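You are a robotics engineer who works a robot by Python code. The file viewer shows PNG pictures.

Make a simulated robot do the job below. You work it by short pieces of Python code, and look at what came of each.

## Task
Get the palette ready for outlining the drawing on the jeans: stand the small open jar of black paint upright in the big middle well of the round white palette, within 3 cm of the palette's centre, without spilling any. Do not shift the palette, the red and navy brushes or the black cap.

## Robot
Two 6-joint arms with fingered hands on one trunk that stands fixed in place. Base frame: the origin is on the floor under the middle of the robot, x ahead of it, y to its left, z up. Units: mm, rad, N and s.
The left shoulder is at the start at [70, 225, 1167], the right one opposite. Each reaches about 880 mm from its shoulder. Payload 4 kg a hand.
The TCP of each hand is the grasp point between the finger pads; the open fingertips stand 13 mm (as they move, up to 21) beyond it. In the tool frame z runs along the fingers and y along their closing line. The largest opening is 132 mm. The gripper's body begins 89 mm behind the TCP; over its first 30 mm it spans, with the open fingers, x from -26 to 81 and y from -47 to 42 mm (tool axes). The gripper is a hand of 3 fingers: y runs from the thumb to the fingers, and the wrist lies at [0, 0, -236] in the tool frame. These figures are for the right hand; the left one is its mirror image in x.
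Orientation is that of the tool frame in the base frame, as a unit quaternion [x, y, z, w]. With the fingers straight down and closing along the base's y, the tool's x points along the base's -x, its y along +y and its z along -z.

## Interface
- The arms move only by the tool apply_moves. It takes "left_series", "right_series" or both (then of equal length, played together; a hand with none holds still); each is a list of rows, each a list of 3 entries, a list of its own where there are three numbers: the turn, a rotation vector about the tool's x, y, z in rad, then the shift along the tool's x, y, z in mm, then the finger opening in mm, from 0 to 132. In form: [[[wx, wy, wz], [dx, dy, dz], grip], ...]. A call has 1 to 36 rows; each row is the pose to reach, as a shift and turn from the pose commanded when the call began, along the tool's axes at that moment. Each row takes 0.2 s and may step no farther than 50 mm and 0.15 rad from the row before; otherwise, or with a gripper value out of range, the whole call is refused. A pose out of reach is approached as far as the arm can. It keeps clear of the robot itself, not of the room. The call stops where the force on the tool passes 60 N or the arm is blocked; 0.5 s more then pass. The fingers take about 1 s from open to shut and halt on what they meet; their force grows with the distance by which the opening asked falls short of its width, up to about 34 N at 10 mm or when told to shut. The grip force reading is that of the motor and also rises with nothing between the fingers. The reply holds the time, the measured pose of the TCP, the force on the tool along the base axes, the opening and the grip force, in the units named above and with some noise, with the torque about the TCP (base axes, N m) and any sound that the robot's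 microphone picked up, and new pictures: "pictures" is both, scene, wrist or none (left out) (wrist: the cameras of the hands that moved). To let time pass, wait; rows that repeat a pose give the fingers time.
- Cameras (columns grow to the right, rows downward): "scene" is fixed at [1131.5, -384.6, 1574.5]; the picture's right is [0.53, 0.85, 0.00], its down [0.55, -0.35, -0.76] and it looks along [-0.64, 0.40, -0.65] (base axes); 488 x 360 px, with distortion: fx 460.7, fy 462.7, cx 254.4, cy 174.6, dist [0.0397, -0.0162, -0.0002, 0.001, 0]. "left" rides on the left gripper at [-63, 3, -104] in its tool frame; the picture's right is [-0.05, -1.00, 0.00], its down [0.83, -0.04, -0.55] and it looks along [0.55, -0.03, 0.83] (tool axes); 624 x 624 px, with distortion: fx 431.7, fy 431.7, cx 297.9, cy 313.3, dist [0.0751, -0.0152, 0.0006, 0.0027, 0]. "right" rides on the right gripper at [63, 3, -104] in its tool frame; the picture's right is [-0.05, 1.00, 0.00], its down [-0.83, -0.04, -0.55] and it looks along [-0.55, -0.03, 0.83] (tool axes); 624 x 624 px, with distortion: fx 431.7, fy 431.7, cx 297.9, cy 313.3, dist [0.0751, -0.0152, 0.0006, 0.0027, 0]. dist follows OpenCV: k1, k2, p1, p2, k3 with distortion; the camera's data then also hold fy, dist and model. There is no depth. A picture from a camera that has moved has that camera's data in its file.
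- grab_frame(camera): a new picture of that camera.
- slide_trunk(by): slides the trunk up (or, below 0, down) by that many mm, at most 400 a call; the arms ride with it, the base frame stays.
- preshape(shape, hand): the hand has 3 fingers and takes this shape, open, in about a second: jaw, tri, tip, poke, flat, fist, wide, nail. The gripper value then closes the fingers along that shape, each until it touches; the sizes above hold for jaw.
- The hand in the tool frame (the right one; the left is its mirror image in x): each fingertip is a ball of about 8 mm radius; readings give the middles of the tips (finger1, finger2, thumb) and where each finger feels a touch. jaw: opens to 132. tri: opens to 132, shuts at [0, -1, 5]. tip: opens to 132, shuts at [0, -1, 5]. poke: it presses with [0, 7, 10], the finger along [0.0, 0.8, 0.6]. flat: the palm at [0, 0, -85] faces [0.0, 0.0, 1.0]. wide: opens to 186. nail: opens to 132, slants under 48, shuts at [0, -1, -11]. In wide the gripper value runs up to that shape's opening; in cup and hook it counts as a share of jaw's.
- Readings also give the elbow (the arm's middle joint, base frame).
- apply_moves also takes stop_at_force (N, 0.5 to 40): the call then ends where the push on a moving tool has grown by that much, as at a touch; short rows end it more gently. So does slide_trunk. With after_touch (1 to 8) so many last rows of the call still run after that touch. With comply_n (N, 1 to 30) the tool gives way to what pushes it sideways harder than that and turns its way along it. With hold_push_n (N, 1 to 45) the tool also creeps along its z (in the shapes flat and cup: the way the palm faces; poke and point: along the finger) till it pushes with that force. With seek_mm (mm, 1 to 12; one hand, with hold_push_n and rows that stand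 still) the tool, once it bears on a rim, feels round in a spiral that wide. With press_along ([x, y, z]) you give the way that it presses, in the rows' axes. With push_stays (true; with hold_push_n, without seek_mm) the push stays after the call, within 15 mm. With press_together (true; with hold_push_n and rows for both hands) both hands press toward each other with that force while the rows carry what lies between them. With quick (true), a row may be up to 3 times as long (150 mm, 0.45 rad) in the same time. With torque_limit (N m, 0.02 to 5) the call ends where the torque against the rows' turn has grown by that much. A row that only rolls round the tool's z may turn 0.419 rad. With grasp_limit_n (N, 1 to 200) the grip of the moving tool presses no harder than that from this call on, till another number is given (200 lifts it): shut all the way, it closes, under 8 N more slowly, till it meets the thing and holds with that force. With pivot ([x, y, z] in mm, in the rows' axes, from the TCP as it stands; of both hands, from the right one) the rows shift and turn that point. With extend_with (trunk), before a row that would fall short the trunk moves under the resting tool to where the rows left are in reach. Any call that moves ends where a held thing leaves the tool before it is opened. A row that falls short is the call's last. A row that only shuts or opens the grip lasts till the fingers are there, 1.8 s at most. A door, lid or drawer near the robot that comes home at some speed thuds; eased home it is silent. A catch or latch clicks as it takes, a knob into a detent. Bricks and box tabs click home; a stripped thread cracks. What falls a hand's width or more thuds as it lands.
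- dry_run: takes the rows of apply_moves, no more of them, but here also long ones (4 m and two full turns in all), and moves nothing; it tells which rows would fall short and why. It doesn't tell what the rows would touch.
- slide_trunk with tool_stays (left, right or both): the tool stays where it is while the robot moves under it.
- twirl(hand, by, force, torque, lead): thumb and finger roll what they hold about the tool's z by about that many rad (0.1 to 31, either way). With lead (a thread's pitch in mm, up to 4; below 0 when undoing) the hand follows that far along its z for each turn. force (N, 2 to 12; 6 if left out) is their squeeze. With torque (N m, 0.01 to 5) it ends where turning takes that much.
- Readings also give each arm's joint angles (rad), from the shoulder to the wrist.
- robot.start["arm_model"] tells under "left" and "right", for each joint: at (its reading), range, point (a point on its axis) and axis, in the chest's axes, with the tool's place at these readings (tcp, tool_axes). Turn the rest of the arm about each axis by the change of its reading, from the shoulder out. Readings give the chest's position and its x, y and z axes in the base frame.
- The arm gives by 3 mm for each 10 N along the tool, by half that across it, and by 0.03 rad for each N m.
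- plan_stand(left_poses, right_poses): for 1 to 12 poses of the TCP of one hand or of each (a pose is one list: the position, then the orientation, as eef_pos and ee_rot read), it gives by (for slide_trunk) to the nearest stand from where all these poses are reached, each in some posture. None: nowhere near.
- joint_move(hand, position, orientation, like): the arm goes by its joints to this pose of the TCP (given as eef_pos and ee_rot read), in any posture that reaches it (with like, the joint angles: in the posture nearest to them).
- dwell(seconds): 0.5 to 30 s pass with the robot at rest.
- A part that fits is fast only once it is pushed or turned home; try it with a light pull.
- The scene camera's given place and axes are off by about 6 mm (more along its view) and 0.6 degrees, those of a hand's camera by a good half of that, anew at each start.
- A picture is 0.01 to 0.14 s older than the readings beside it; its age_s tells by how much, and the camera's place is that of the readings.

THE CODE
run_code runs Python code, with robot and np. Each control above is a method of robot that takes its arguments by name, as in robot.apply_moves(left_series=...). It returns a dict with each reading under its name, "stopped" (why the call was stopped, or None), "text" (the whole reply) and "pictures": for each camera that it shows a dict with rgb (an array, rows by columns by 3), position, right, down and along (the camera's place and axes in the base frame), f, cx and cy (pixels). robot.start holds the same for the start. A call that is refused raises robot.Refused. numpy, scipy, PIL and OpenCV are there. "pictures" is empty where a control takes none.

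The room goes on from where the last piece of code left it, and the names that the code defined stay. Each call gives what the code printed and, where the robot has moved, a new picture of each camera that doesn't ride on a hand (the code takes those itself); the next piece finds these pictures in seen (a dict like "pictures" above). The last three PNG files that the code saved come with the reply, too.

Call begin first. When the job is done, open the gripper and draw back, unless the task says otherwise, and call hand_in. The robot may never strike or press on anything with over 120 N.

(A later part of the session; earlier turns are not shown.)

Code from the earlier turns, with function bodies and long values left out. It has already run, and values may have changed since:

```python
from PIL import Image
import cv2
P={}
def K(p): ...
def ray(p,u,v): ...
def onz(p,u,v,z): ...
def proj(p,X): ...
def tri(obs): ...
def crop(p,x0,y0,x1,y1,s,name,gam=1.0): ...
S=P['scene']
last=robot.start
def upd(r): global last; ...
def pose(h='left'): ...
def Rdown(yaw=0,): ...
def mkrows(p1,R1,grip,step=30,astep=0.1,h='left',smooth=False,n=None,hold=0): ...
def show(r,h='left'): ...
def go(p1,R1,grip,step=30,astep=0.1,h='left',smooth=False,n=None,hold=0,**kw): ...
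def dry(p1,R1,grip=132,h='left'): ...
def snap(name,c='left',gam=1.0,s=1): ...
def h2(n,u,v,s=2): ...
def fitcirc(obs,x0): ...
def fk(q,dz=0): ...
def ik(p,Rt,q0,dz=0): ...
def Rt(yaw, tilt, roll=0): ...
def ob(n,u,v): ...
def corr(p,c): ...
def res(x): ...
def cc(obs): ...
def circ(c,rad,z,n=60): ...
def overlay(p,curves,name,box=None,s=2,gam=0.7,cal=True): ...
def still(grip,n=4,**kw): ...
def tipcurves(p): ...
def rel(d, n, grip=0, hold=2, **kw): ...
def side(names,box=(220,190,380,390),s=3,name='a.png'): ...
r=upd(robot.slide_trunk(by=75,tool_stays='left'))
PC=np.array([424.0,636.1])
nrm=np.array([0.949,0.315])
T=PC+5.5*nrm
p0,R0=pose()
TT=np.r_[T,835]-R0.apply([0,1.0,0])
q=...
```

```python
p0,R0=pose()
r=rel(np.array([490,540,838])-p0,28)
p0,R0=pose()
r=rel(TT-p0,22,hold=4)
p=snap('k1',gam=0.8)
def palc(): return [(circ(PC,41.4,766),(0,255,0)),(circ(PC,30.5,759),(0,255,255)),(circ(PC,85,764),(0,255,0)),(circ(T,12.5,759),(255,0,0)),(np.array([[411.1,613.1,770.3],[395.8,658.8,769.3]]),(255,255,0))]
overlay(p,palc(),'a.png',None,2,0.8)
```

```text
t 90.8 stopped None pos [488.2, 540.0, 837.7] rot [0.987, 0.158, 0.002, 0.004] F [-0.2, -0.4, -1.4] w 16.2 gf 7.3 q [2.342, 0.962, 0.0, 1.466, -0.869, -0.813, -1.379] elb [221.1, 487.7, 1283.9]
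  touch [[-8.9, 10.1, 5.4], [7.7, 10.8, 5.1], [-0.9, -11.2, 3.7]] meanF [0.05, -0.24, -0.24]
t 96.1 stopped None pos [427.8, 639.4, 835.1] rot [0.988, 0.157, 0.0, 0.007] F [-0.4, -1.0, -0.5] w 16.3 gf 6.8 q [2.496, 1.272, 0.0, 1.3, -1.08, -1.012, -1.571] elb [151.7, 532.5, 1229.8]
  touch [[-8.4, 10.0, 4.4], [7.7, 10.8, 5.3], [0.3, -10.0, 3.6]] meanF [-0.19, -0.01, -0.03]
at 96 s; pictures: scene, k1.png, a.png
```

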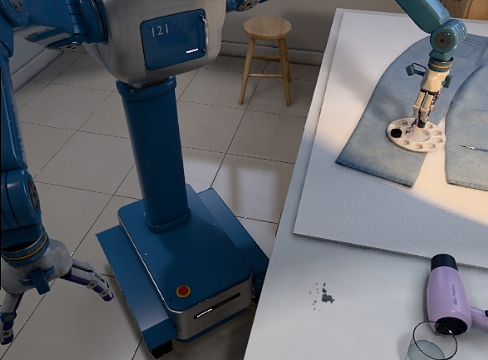

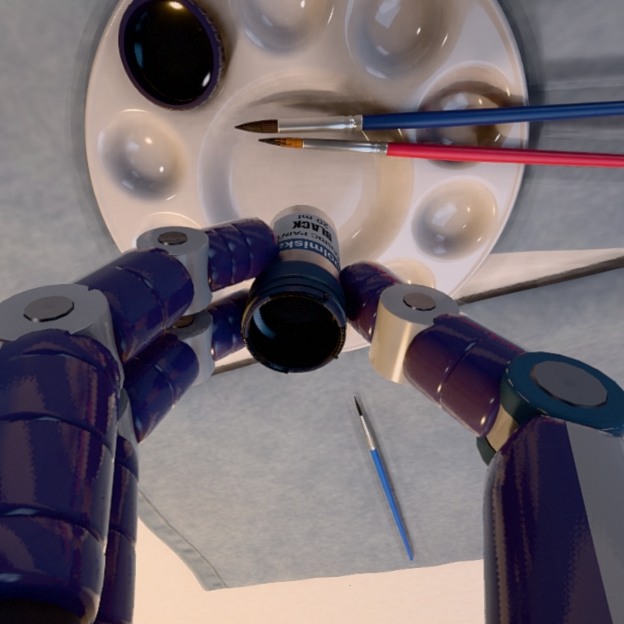

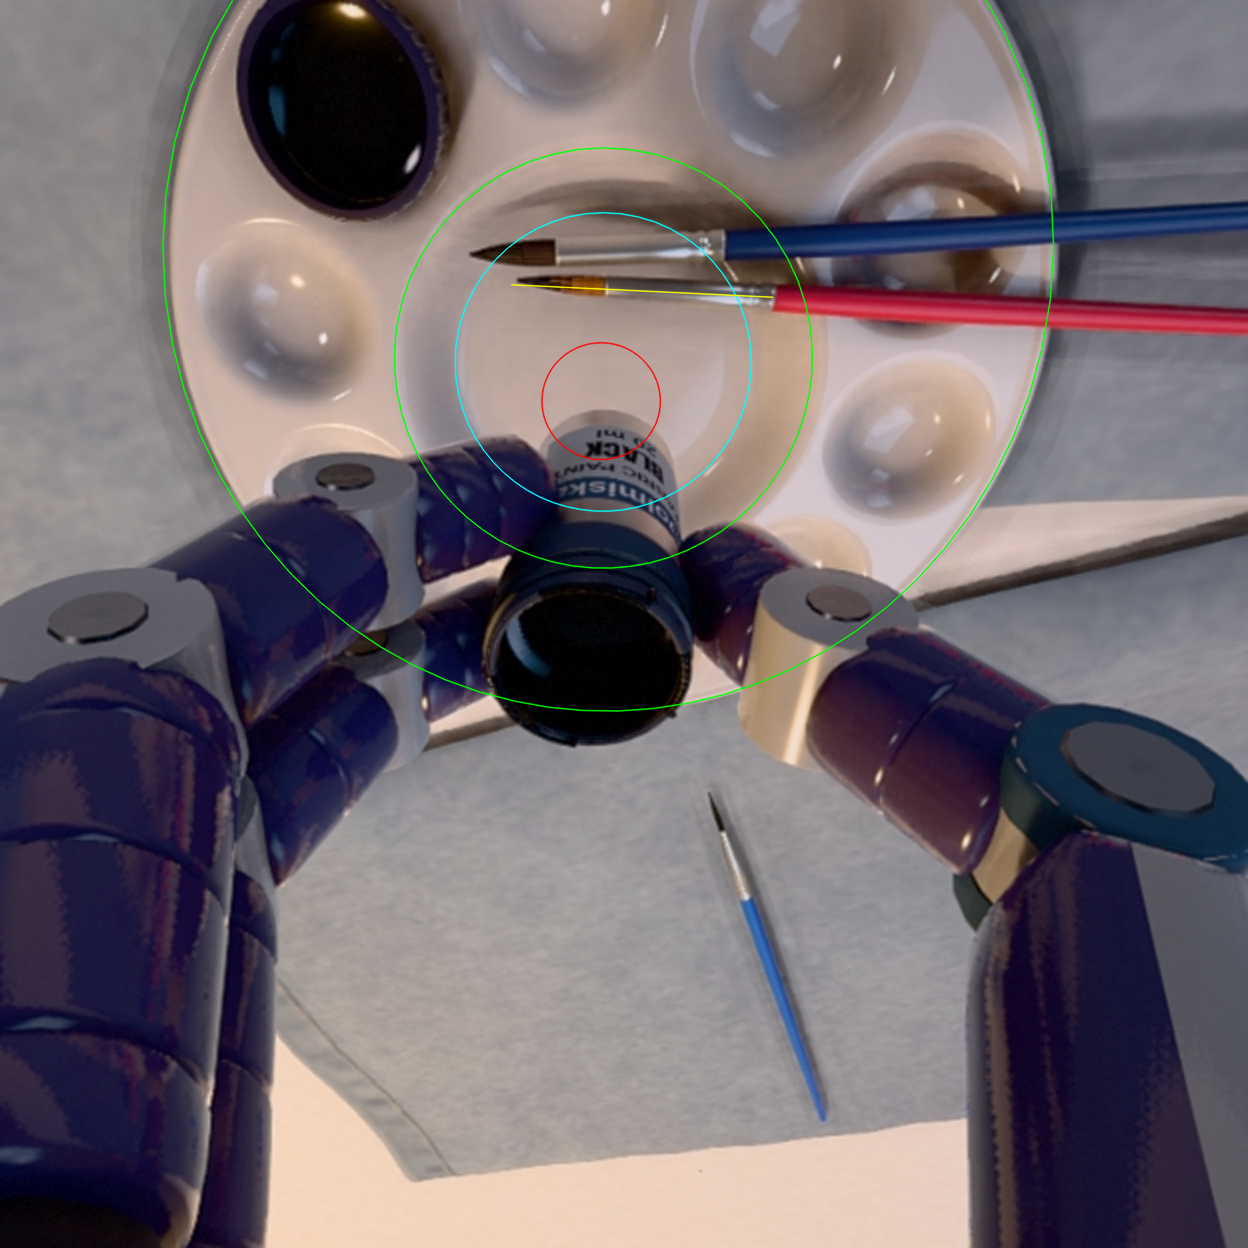

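```python
p0,R0=pose()
r=rel(np.array([429.3,638.3,806])-p0,14,hold=4,stop_at_force=3)
p=snap('k2',gam=0.8)
overlay(p,palc(),'a.png',(160,100,460,400),4,0.8)
```

```text
t 99.9 stopped None pos [431.7, 638.1, 805.1] rot [0.988, 0.156, -0.001, 0.007] F [-0.1, -0.2, 0.1] w 15.8 gf 7.2 q [2.323, 1.194, 0.0, 1.262, -0.916, -0.888, -1.641] elb [180.8, 525.3, 1235.5]
  touch [[-8.1, 10.6, 4.8], [8.0, 11.2, 5.0], [0.3, -10.0, 3.6]] meanF [0.25, -0.12, -0.23]
at 100 s; pictures: scene, k2.png, a.png
```

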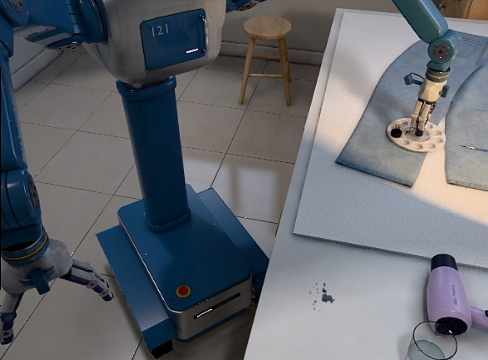

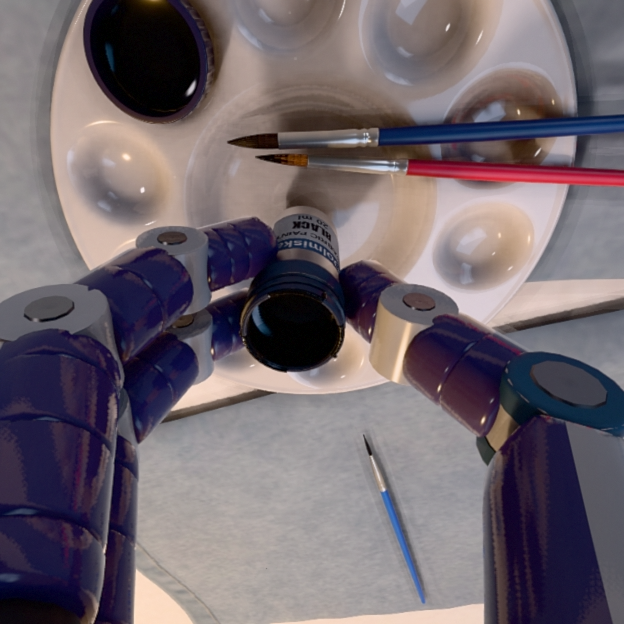

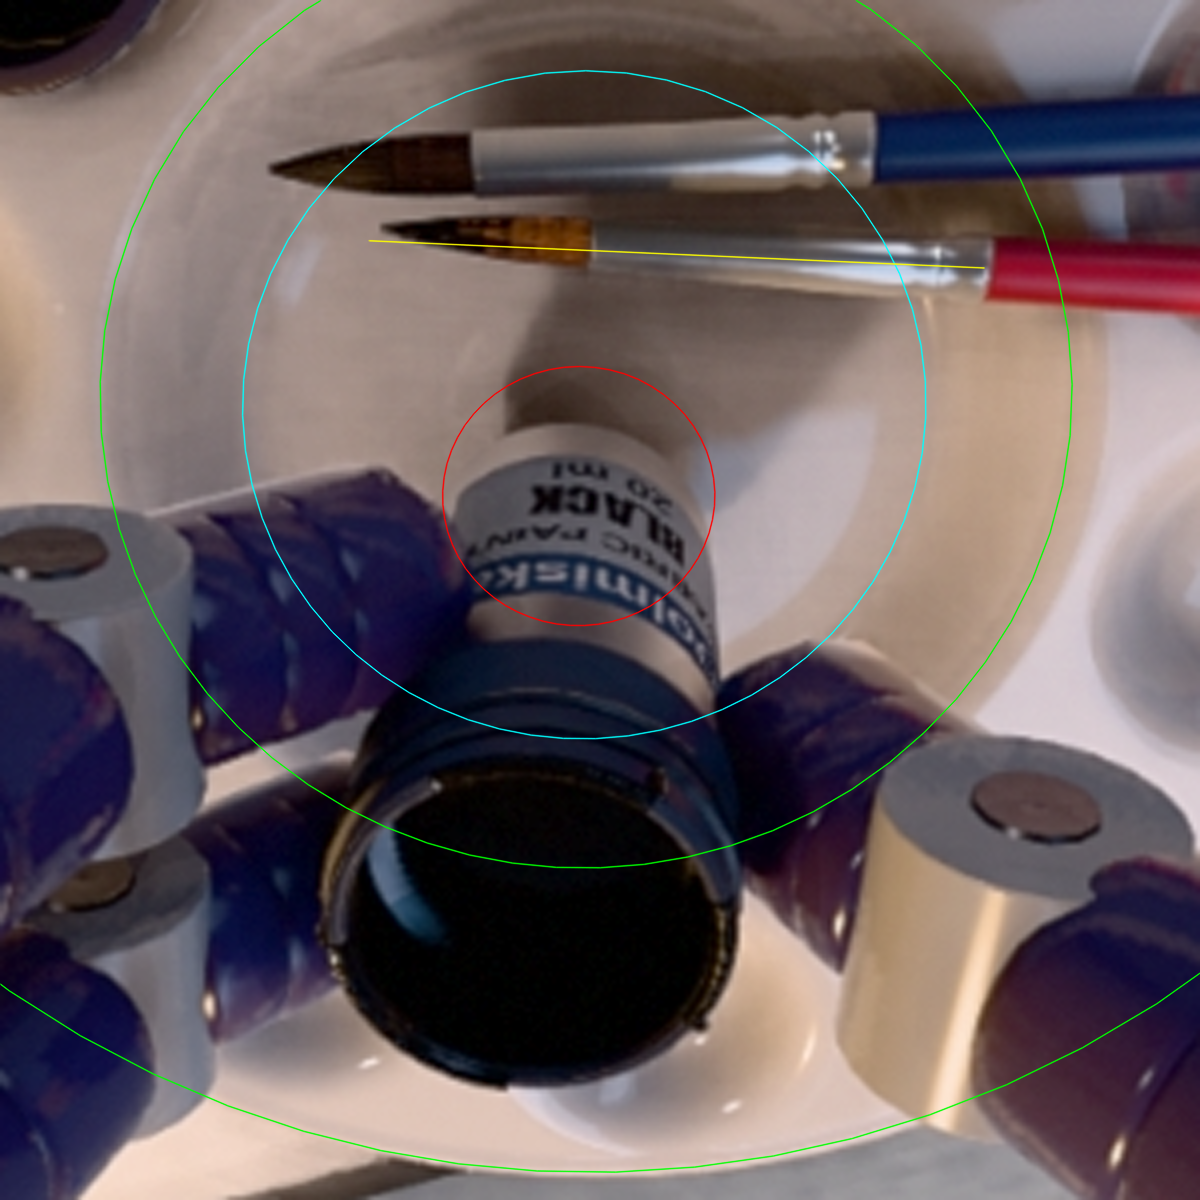

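```python
r=rel([-2,0.3,-2],3,hold=2)
p0,R0=pose();dn=R0.inv().apply([0,0,-1.])
r=upd(robot.apply_moves(left_series=[[[0,0,0],(dn*0.7*i).tolist(),0] for i in range(1,18)],stop_at_force=1.5));show(r)
r=upd(robot.dwell(seconds=1));show(r);print(r.get('left_touch'),r.get('left_mean force'))
p=snap('k3',gam=0.8)
overlay(p,palc(),'a.png',(160,100,460,400),4,0.8)
```

```text
t 101.0 stopped None pos [428.4, 639.6, 803.8] rot [0.988, 0.157, -0.001, 0.007] F [0.0, -0.3, -0.2] w 16.7 gf 7.3 q [2.32, 1.199, 0.0, 1.262, -0.918, -0.885, -1.642] elb [175.9, 525.2, 1233.6]
  touch [[-7.9, 10.3, 5.3], [8.0, 11.0, 5.1], [-0.5, -10.5, 4.4]] meanF [0.2, 0.11, -0.02]
t 105.0 stopped stopped in row 17 (left hand): the force on the tool changed by as much as was asked; the commanded pose now lies on the row's line, as far along as the tool got pos [430.1, 637.7, 792.5] rot [0.988, 0.156, -0.001, 0.007] F [0.6, 0.3, 1.0] w 16.7 gf 6.7 q [2.258, 1.171, 0.0, 1.244, -0.853, -0.846, -1.676] elb [185.3, 521.2, 1231.8]
t 106.0 stopped None pos [430.1, 637.7, 792.5] rot [0.988, 0.156, -0.001, 0.007] F [-0.9, -0.2, 0.4] w 16.7 gf 6.9 q [2.258, 1.171, 0.0, 1.244, -0.853, -0.846, -1.676] elb [185.3, 521.2, 1231.8]
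[[-7.5, 9.6, 4.6], [7.5, 10.6, 4.8], [0.0, -10.3, 4.0]] [0.06, 0.05, 1.03]
at 106 s; pictures: scene, k3.png, a.png
```

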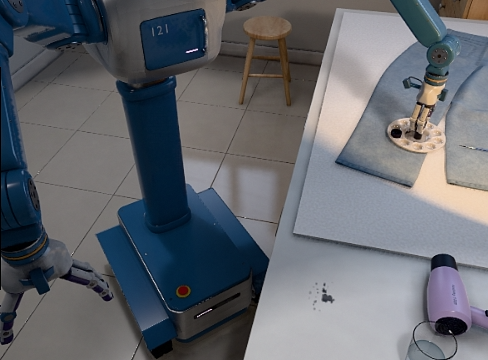

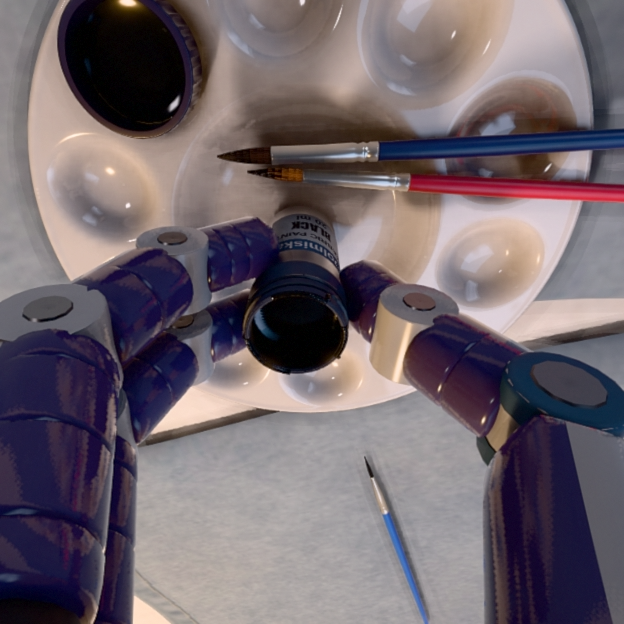

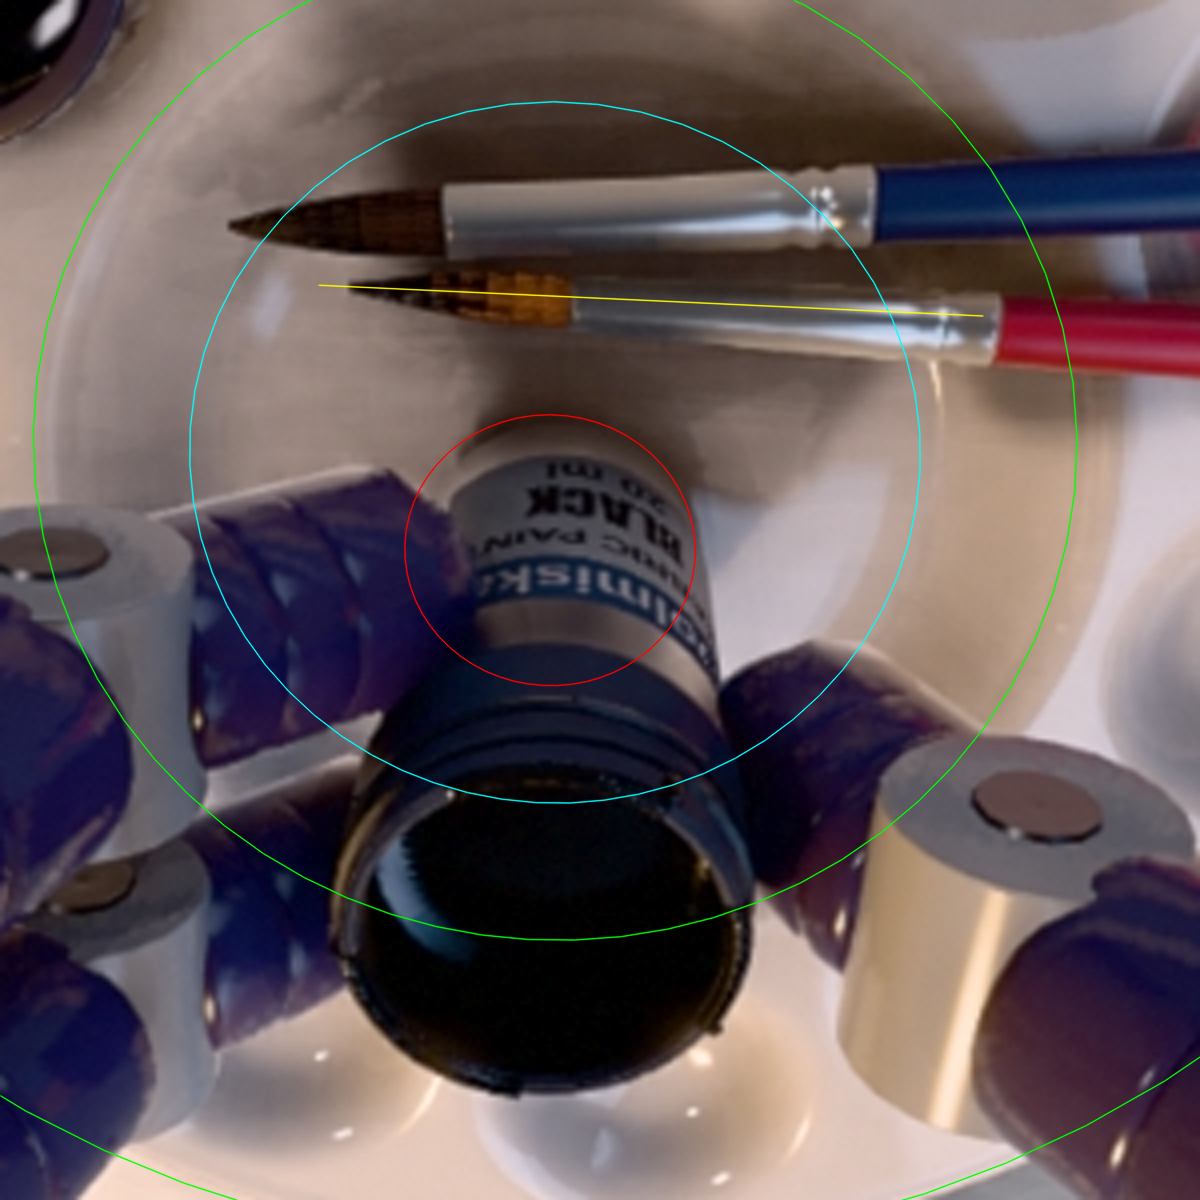

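```python
r=upd(robot.apply_moves(left_series=[[[0,0,0],[0,0,0],g] for g in (20,24,28,32,36,40,45,50,50)]));show(r);print(r['left_fingertips'],r.get('left_touch'),r.get('left_mean force'))
p=snap('k4',gam=0.8)
side(['j7','k3','k4'])
```

```text
t 109.5 stopped None pos [430.2, 638.7, 792.6] rot [0.988, 0.156, -0.001, 0.007] F [0.1, -0.5, -0.1] w 49.5 gf 0.0 q [2.258, 1.173, 0.0, 1.246, -0.855, -0.845, -1.674] elb [185.3, 521.2, 1231.8]
[[-12.4, 32.8, 4.9], [12.2, 32.6, 4.6], [0.0, -33.7, 3.2]] None [0.07, -0.04, 0.31]
at 109 s; pictures: scene, k4.png, a.png
```

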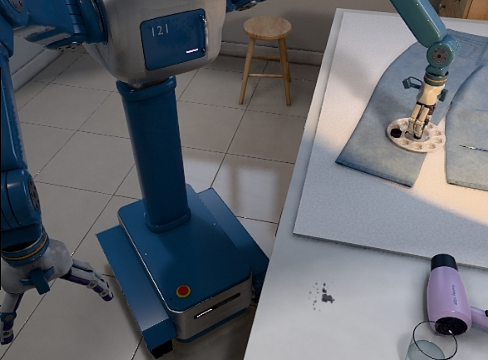

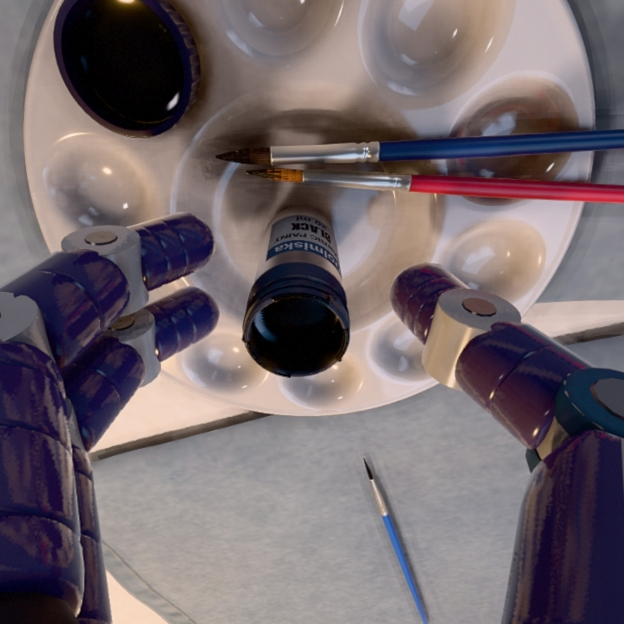

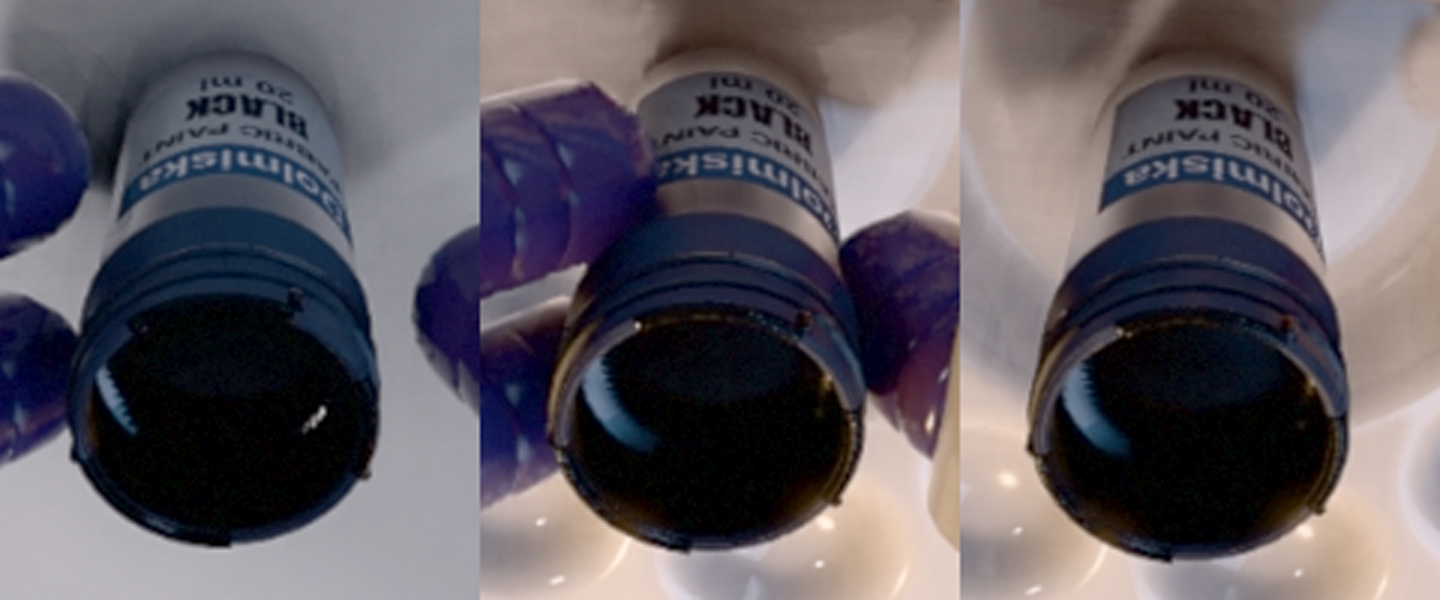

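```python
r=rel([0,0,65],14,grip=56,hold=3,stop_at_force=4)
p=snap('k5',gam=0.8)
dry([470,635,870],Rdown(-90),56)
r=go([470,635,870],Rdown(-90),56,step=15,astep=0.12,hold=4)
r=still(132,2)
snap('k6',gam=0.8)
dry([470,635,870],Rdown(0),132)
r=go([470,635,870],Rdown(0),132,astep=0.12,hold=4)
snap('k7',s=2)
```

```text
t 114.4 stopped None pos [428.4, 636.6, 858.4] rot [0.988, 0.157, 0.0, 0.007] F [0.0, 0.2, -0.3] w 55.3 gf 0.1 q [2.648, 1.344, 0.0, 1.335, -1.211, -1.129, -1.517] elb [132.3, 539.2, 1224.0]
  touch None meanF [0.1, -0.09, 0.05]
every row is in reach
left fingertips at the last pose, as now bent (base frame): [[506.0, 624.0, 865.0], [506.0, 648.0, 865.0], [433.0, 636.0, 866.0]]
t 118.0 stopped None pos [468.2, 635.6, 870.1] rot [0.707, 0.707, 0.001, -0.003] F [0.6, 0.6, -0.5] w 55.3 gf 0.0 q [2.381, 1.08, 0.0, 1.204, -0.845, -1.004, -0.38] elb [192.3, 510.0, 1261.9]
t 119.4 stopped None pos [468.3, 635.2, 870.3] rot [0.706, 0.708, 0.001, -0.002] F [-0.7, 0.1, -0.4] w 131.2 gf 0.1 q [2.381, 1.082, 0.0, 1.206, -0.845, -1.004, -0.379] elb [192.3, 510.0, 1261.9]
[[-11.9, 74.2, 4.8], [11.6, 74.1, 4.7], [0.1, -74.6, 4.4]]
every row is in reach
left fingertips at the last pose, as now bent (base frame): [[484.0, 710.0, 865.0], [460.0, 710.0, 865.0], [472.0, 561.0, 865.0]]
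t 123.1 stopped None pos [471.3, 636.3, 871.0] rot [0.001, 1.0, 0.0, 0.003] F [-0.6, 0.5, -0.4] w 131.2 gf 0.0 q [2.375, 1.079, 0.0, 1.201, -0.831, -0.998, 1.18] elb [196.6, 507.2, 1264.1]
at 123 s; pictures: scene, k5.png, k6.png, k7.png
```

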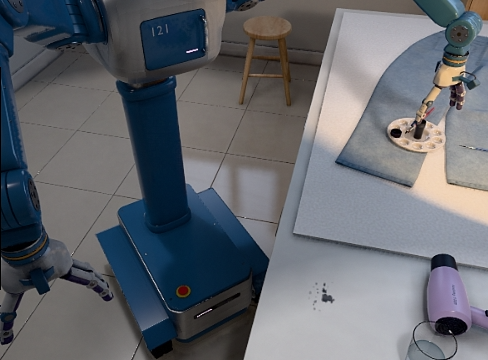

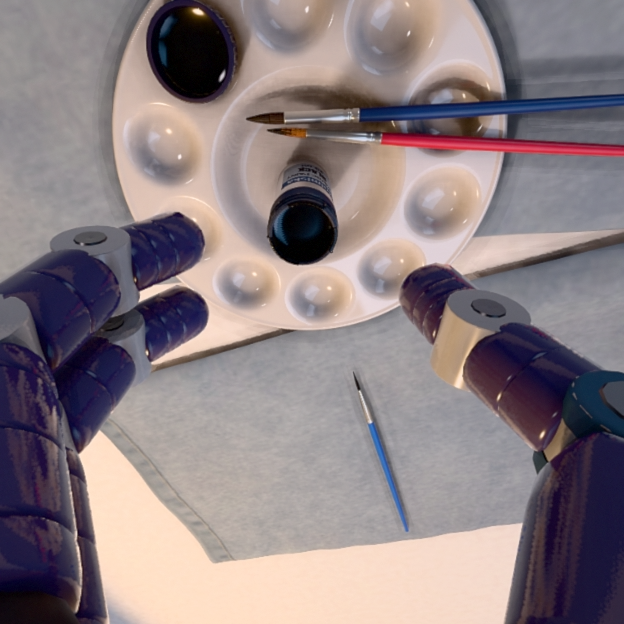

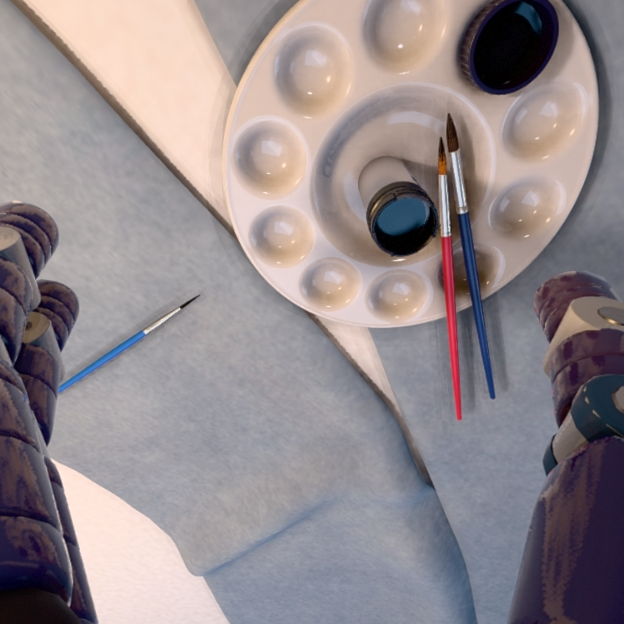

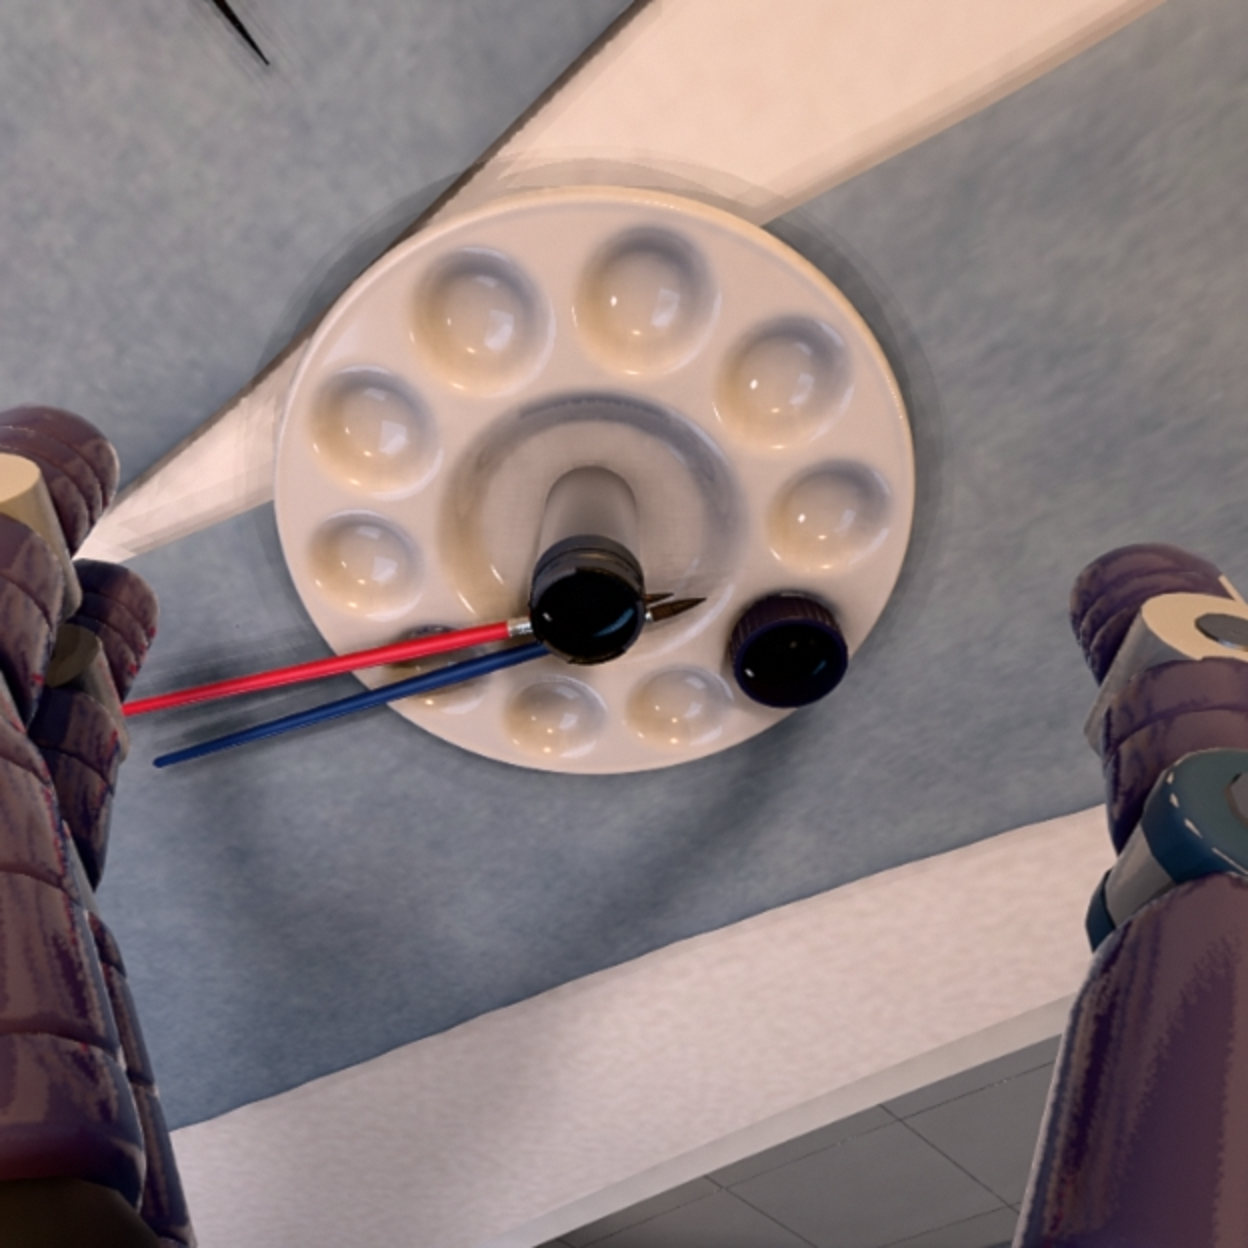

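```python
jt=tri(cc([(P['k5'],302,235),(P['k6'],404,225),h2('k7',588,614)]));print('jar top',jt,'off centre',np.linalg.norm(jt[0][:2]-PC))
print('navy tip',tri(cc([(P['k5'],246,119),(P['k6'],450,112),h2('k7',706,599)])),'was 410,604,770')
print('red tip',tri(cc([(P['k5'],266,131),(P['k6'],441,137),h2('k7',674,594)])),'was 411,613,770')
print('navy end',tri(cc([(P['k6'],493,399),h2('k7',154,763)])),'was',tri(cc([h2('pal1',260,666),h2('pal2',156,750)]))[0])
print('cap',tri(cc([(P['k5'],190,52),(P['k6'],514,45),h2('k7',790,662)])),'was',tri(cc([h2('pal1',729,585),h2('pal2',793,649),h2('pal3',769,487)]))[0])
print('rim',fitcirc(cc([h2('k7',*q) for q in [(275,490),(600,186),(915,470),(600,773)]]+[(P['k6'],223,170),(P['k6'],390,327),(P['k6'],598,110),(P['k5'],113,120),(P['k5'],507,120),(P['k5'],310,330)]),[424,636,764,85]))
dry([540,480,980],Rdown(0),132)
r=go([490,610,920],Rdown(0),132,step=20)
r=go([540,480,980],Rdown(0),132,step=25,hold=2)
r=upd(robot.dwell(seconds=3))
snap('end',s=1)
p=robot.grab_frame(camera='scene')['pictures']['scene']
a=np.concatenate([S['rgb'][80:330,280:488],p['rgb'][80:330,280:488]],1)
Image.fromarray(cv2.resize(a,None,fx=3.5,fy=3.5,interpolation=cv2.INTER_CUBIC)).save('a.png')
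```

```text
jar top (array([430.1, 637.8, 812.4]), [0.3, 1.2, 1.2]) off centre 6.323483991544484
navy tip (array([409.3, 604.6, 769.3]), [0.4, 1.1, 0.9]) was 410,604,770
red tip (array([410.6, 613.9, 769.9]), [0.7, 1.5, 1.2]) was 411,613,770
navy end (array([340.8, 767.7, 771. ]), [1.2, 1.2]) was [338.9 768.9 768.1]
cap (array([394.5, 580.2, 776.7]), [0.7, 1.4, 1.0]) was [393.9 579.  774.7]
rim (array([423.2, 636.6, 765. ,  84.2]), np.float64(1.571143954625228))
every row is in reach
left fingertips at the last pose, as now bent (base frame): [[553.0, 553.0, 973.0], [529.0, 553.0, 973.0], [541.0, 404.0, 974.0]]
t 124.3 stopped None pos [488.8, 609.7, 919.4] rot [-0.001, 1.0, 0.0, -0.003] F [0.4, -0.9, 0.5] w 131.2 gf 0.0 q [2.485, 1.023, 0.0, 1.251, -0.853, -1.091, 1.265] elb [192.3, 499.7, 1289.9]
t 126.3 stopped None pos [541.2, 480.1, 978.6] rot [0.002, 1.0, 0.002, 0.002] F [-0.2, -0.7, 0.0] w 131.2 gf 0.0 q [2.55, 0.714, 0.0, 1.463, -0.675, -1.04, 1.489] elb [229.7, 436.3, 1359.8]
at 129 s; pictures: scene, end.png, a.png
```

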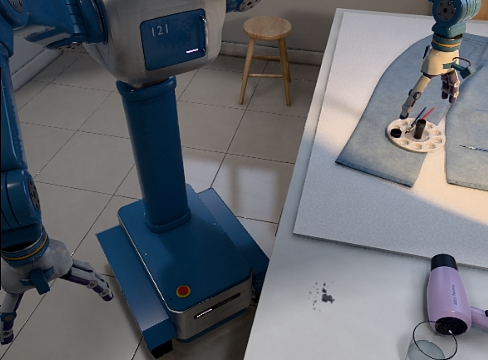

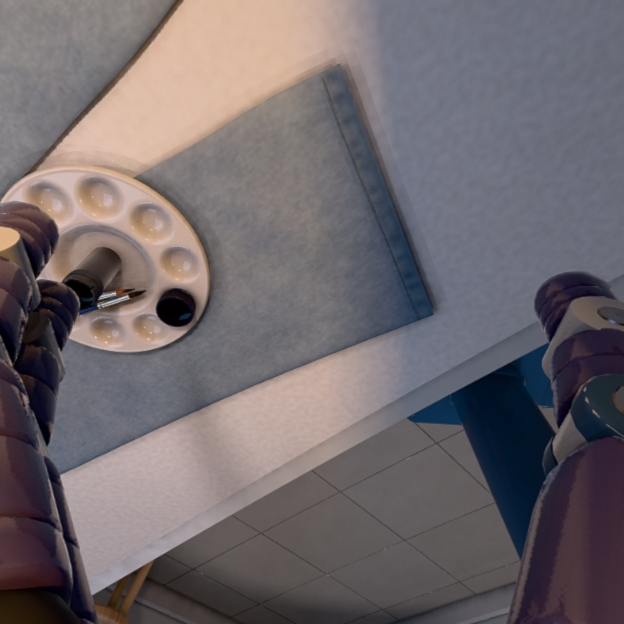

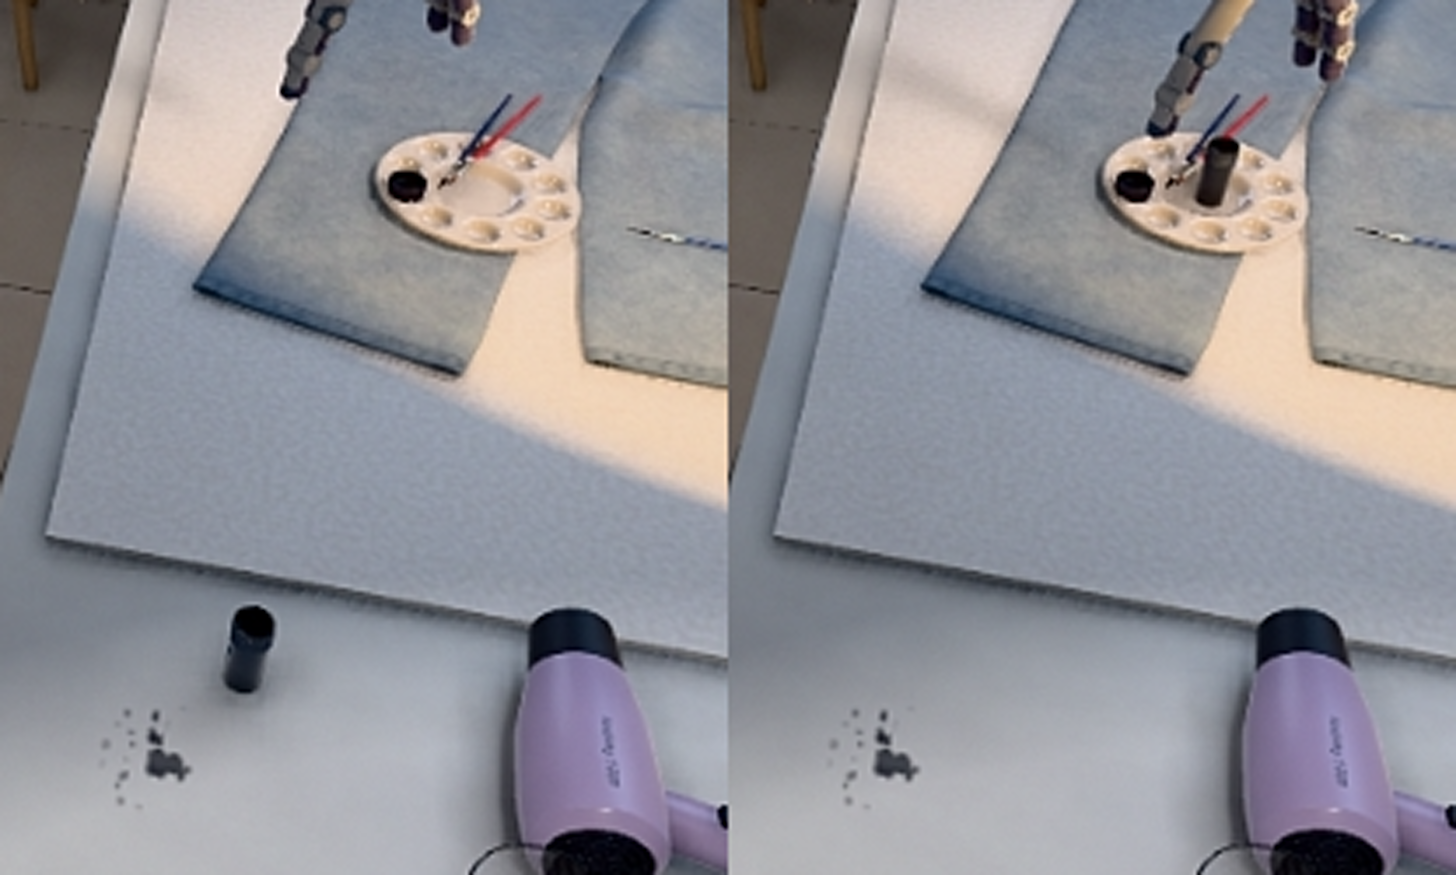

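Request:
hand_in()

```text
Handed in.
```

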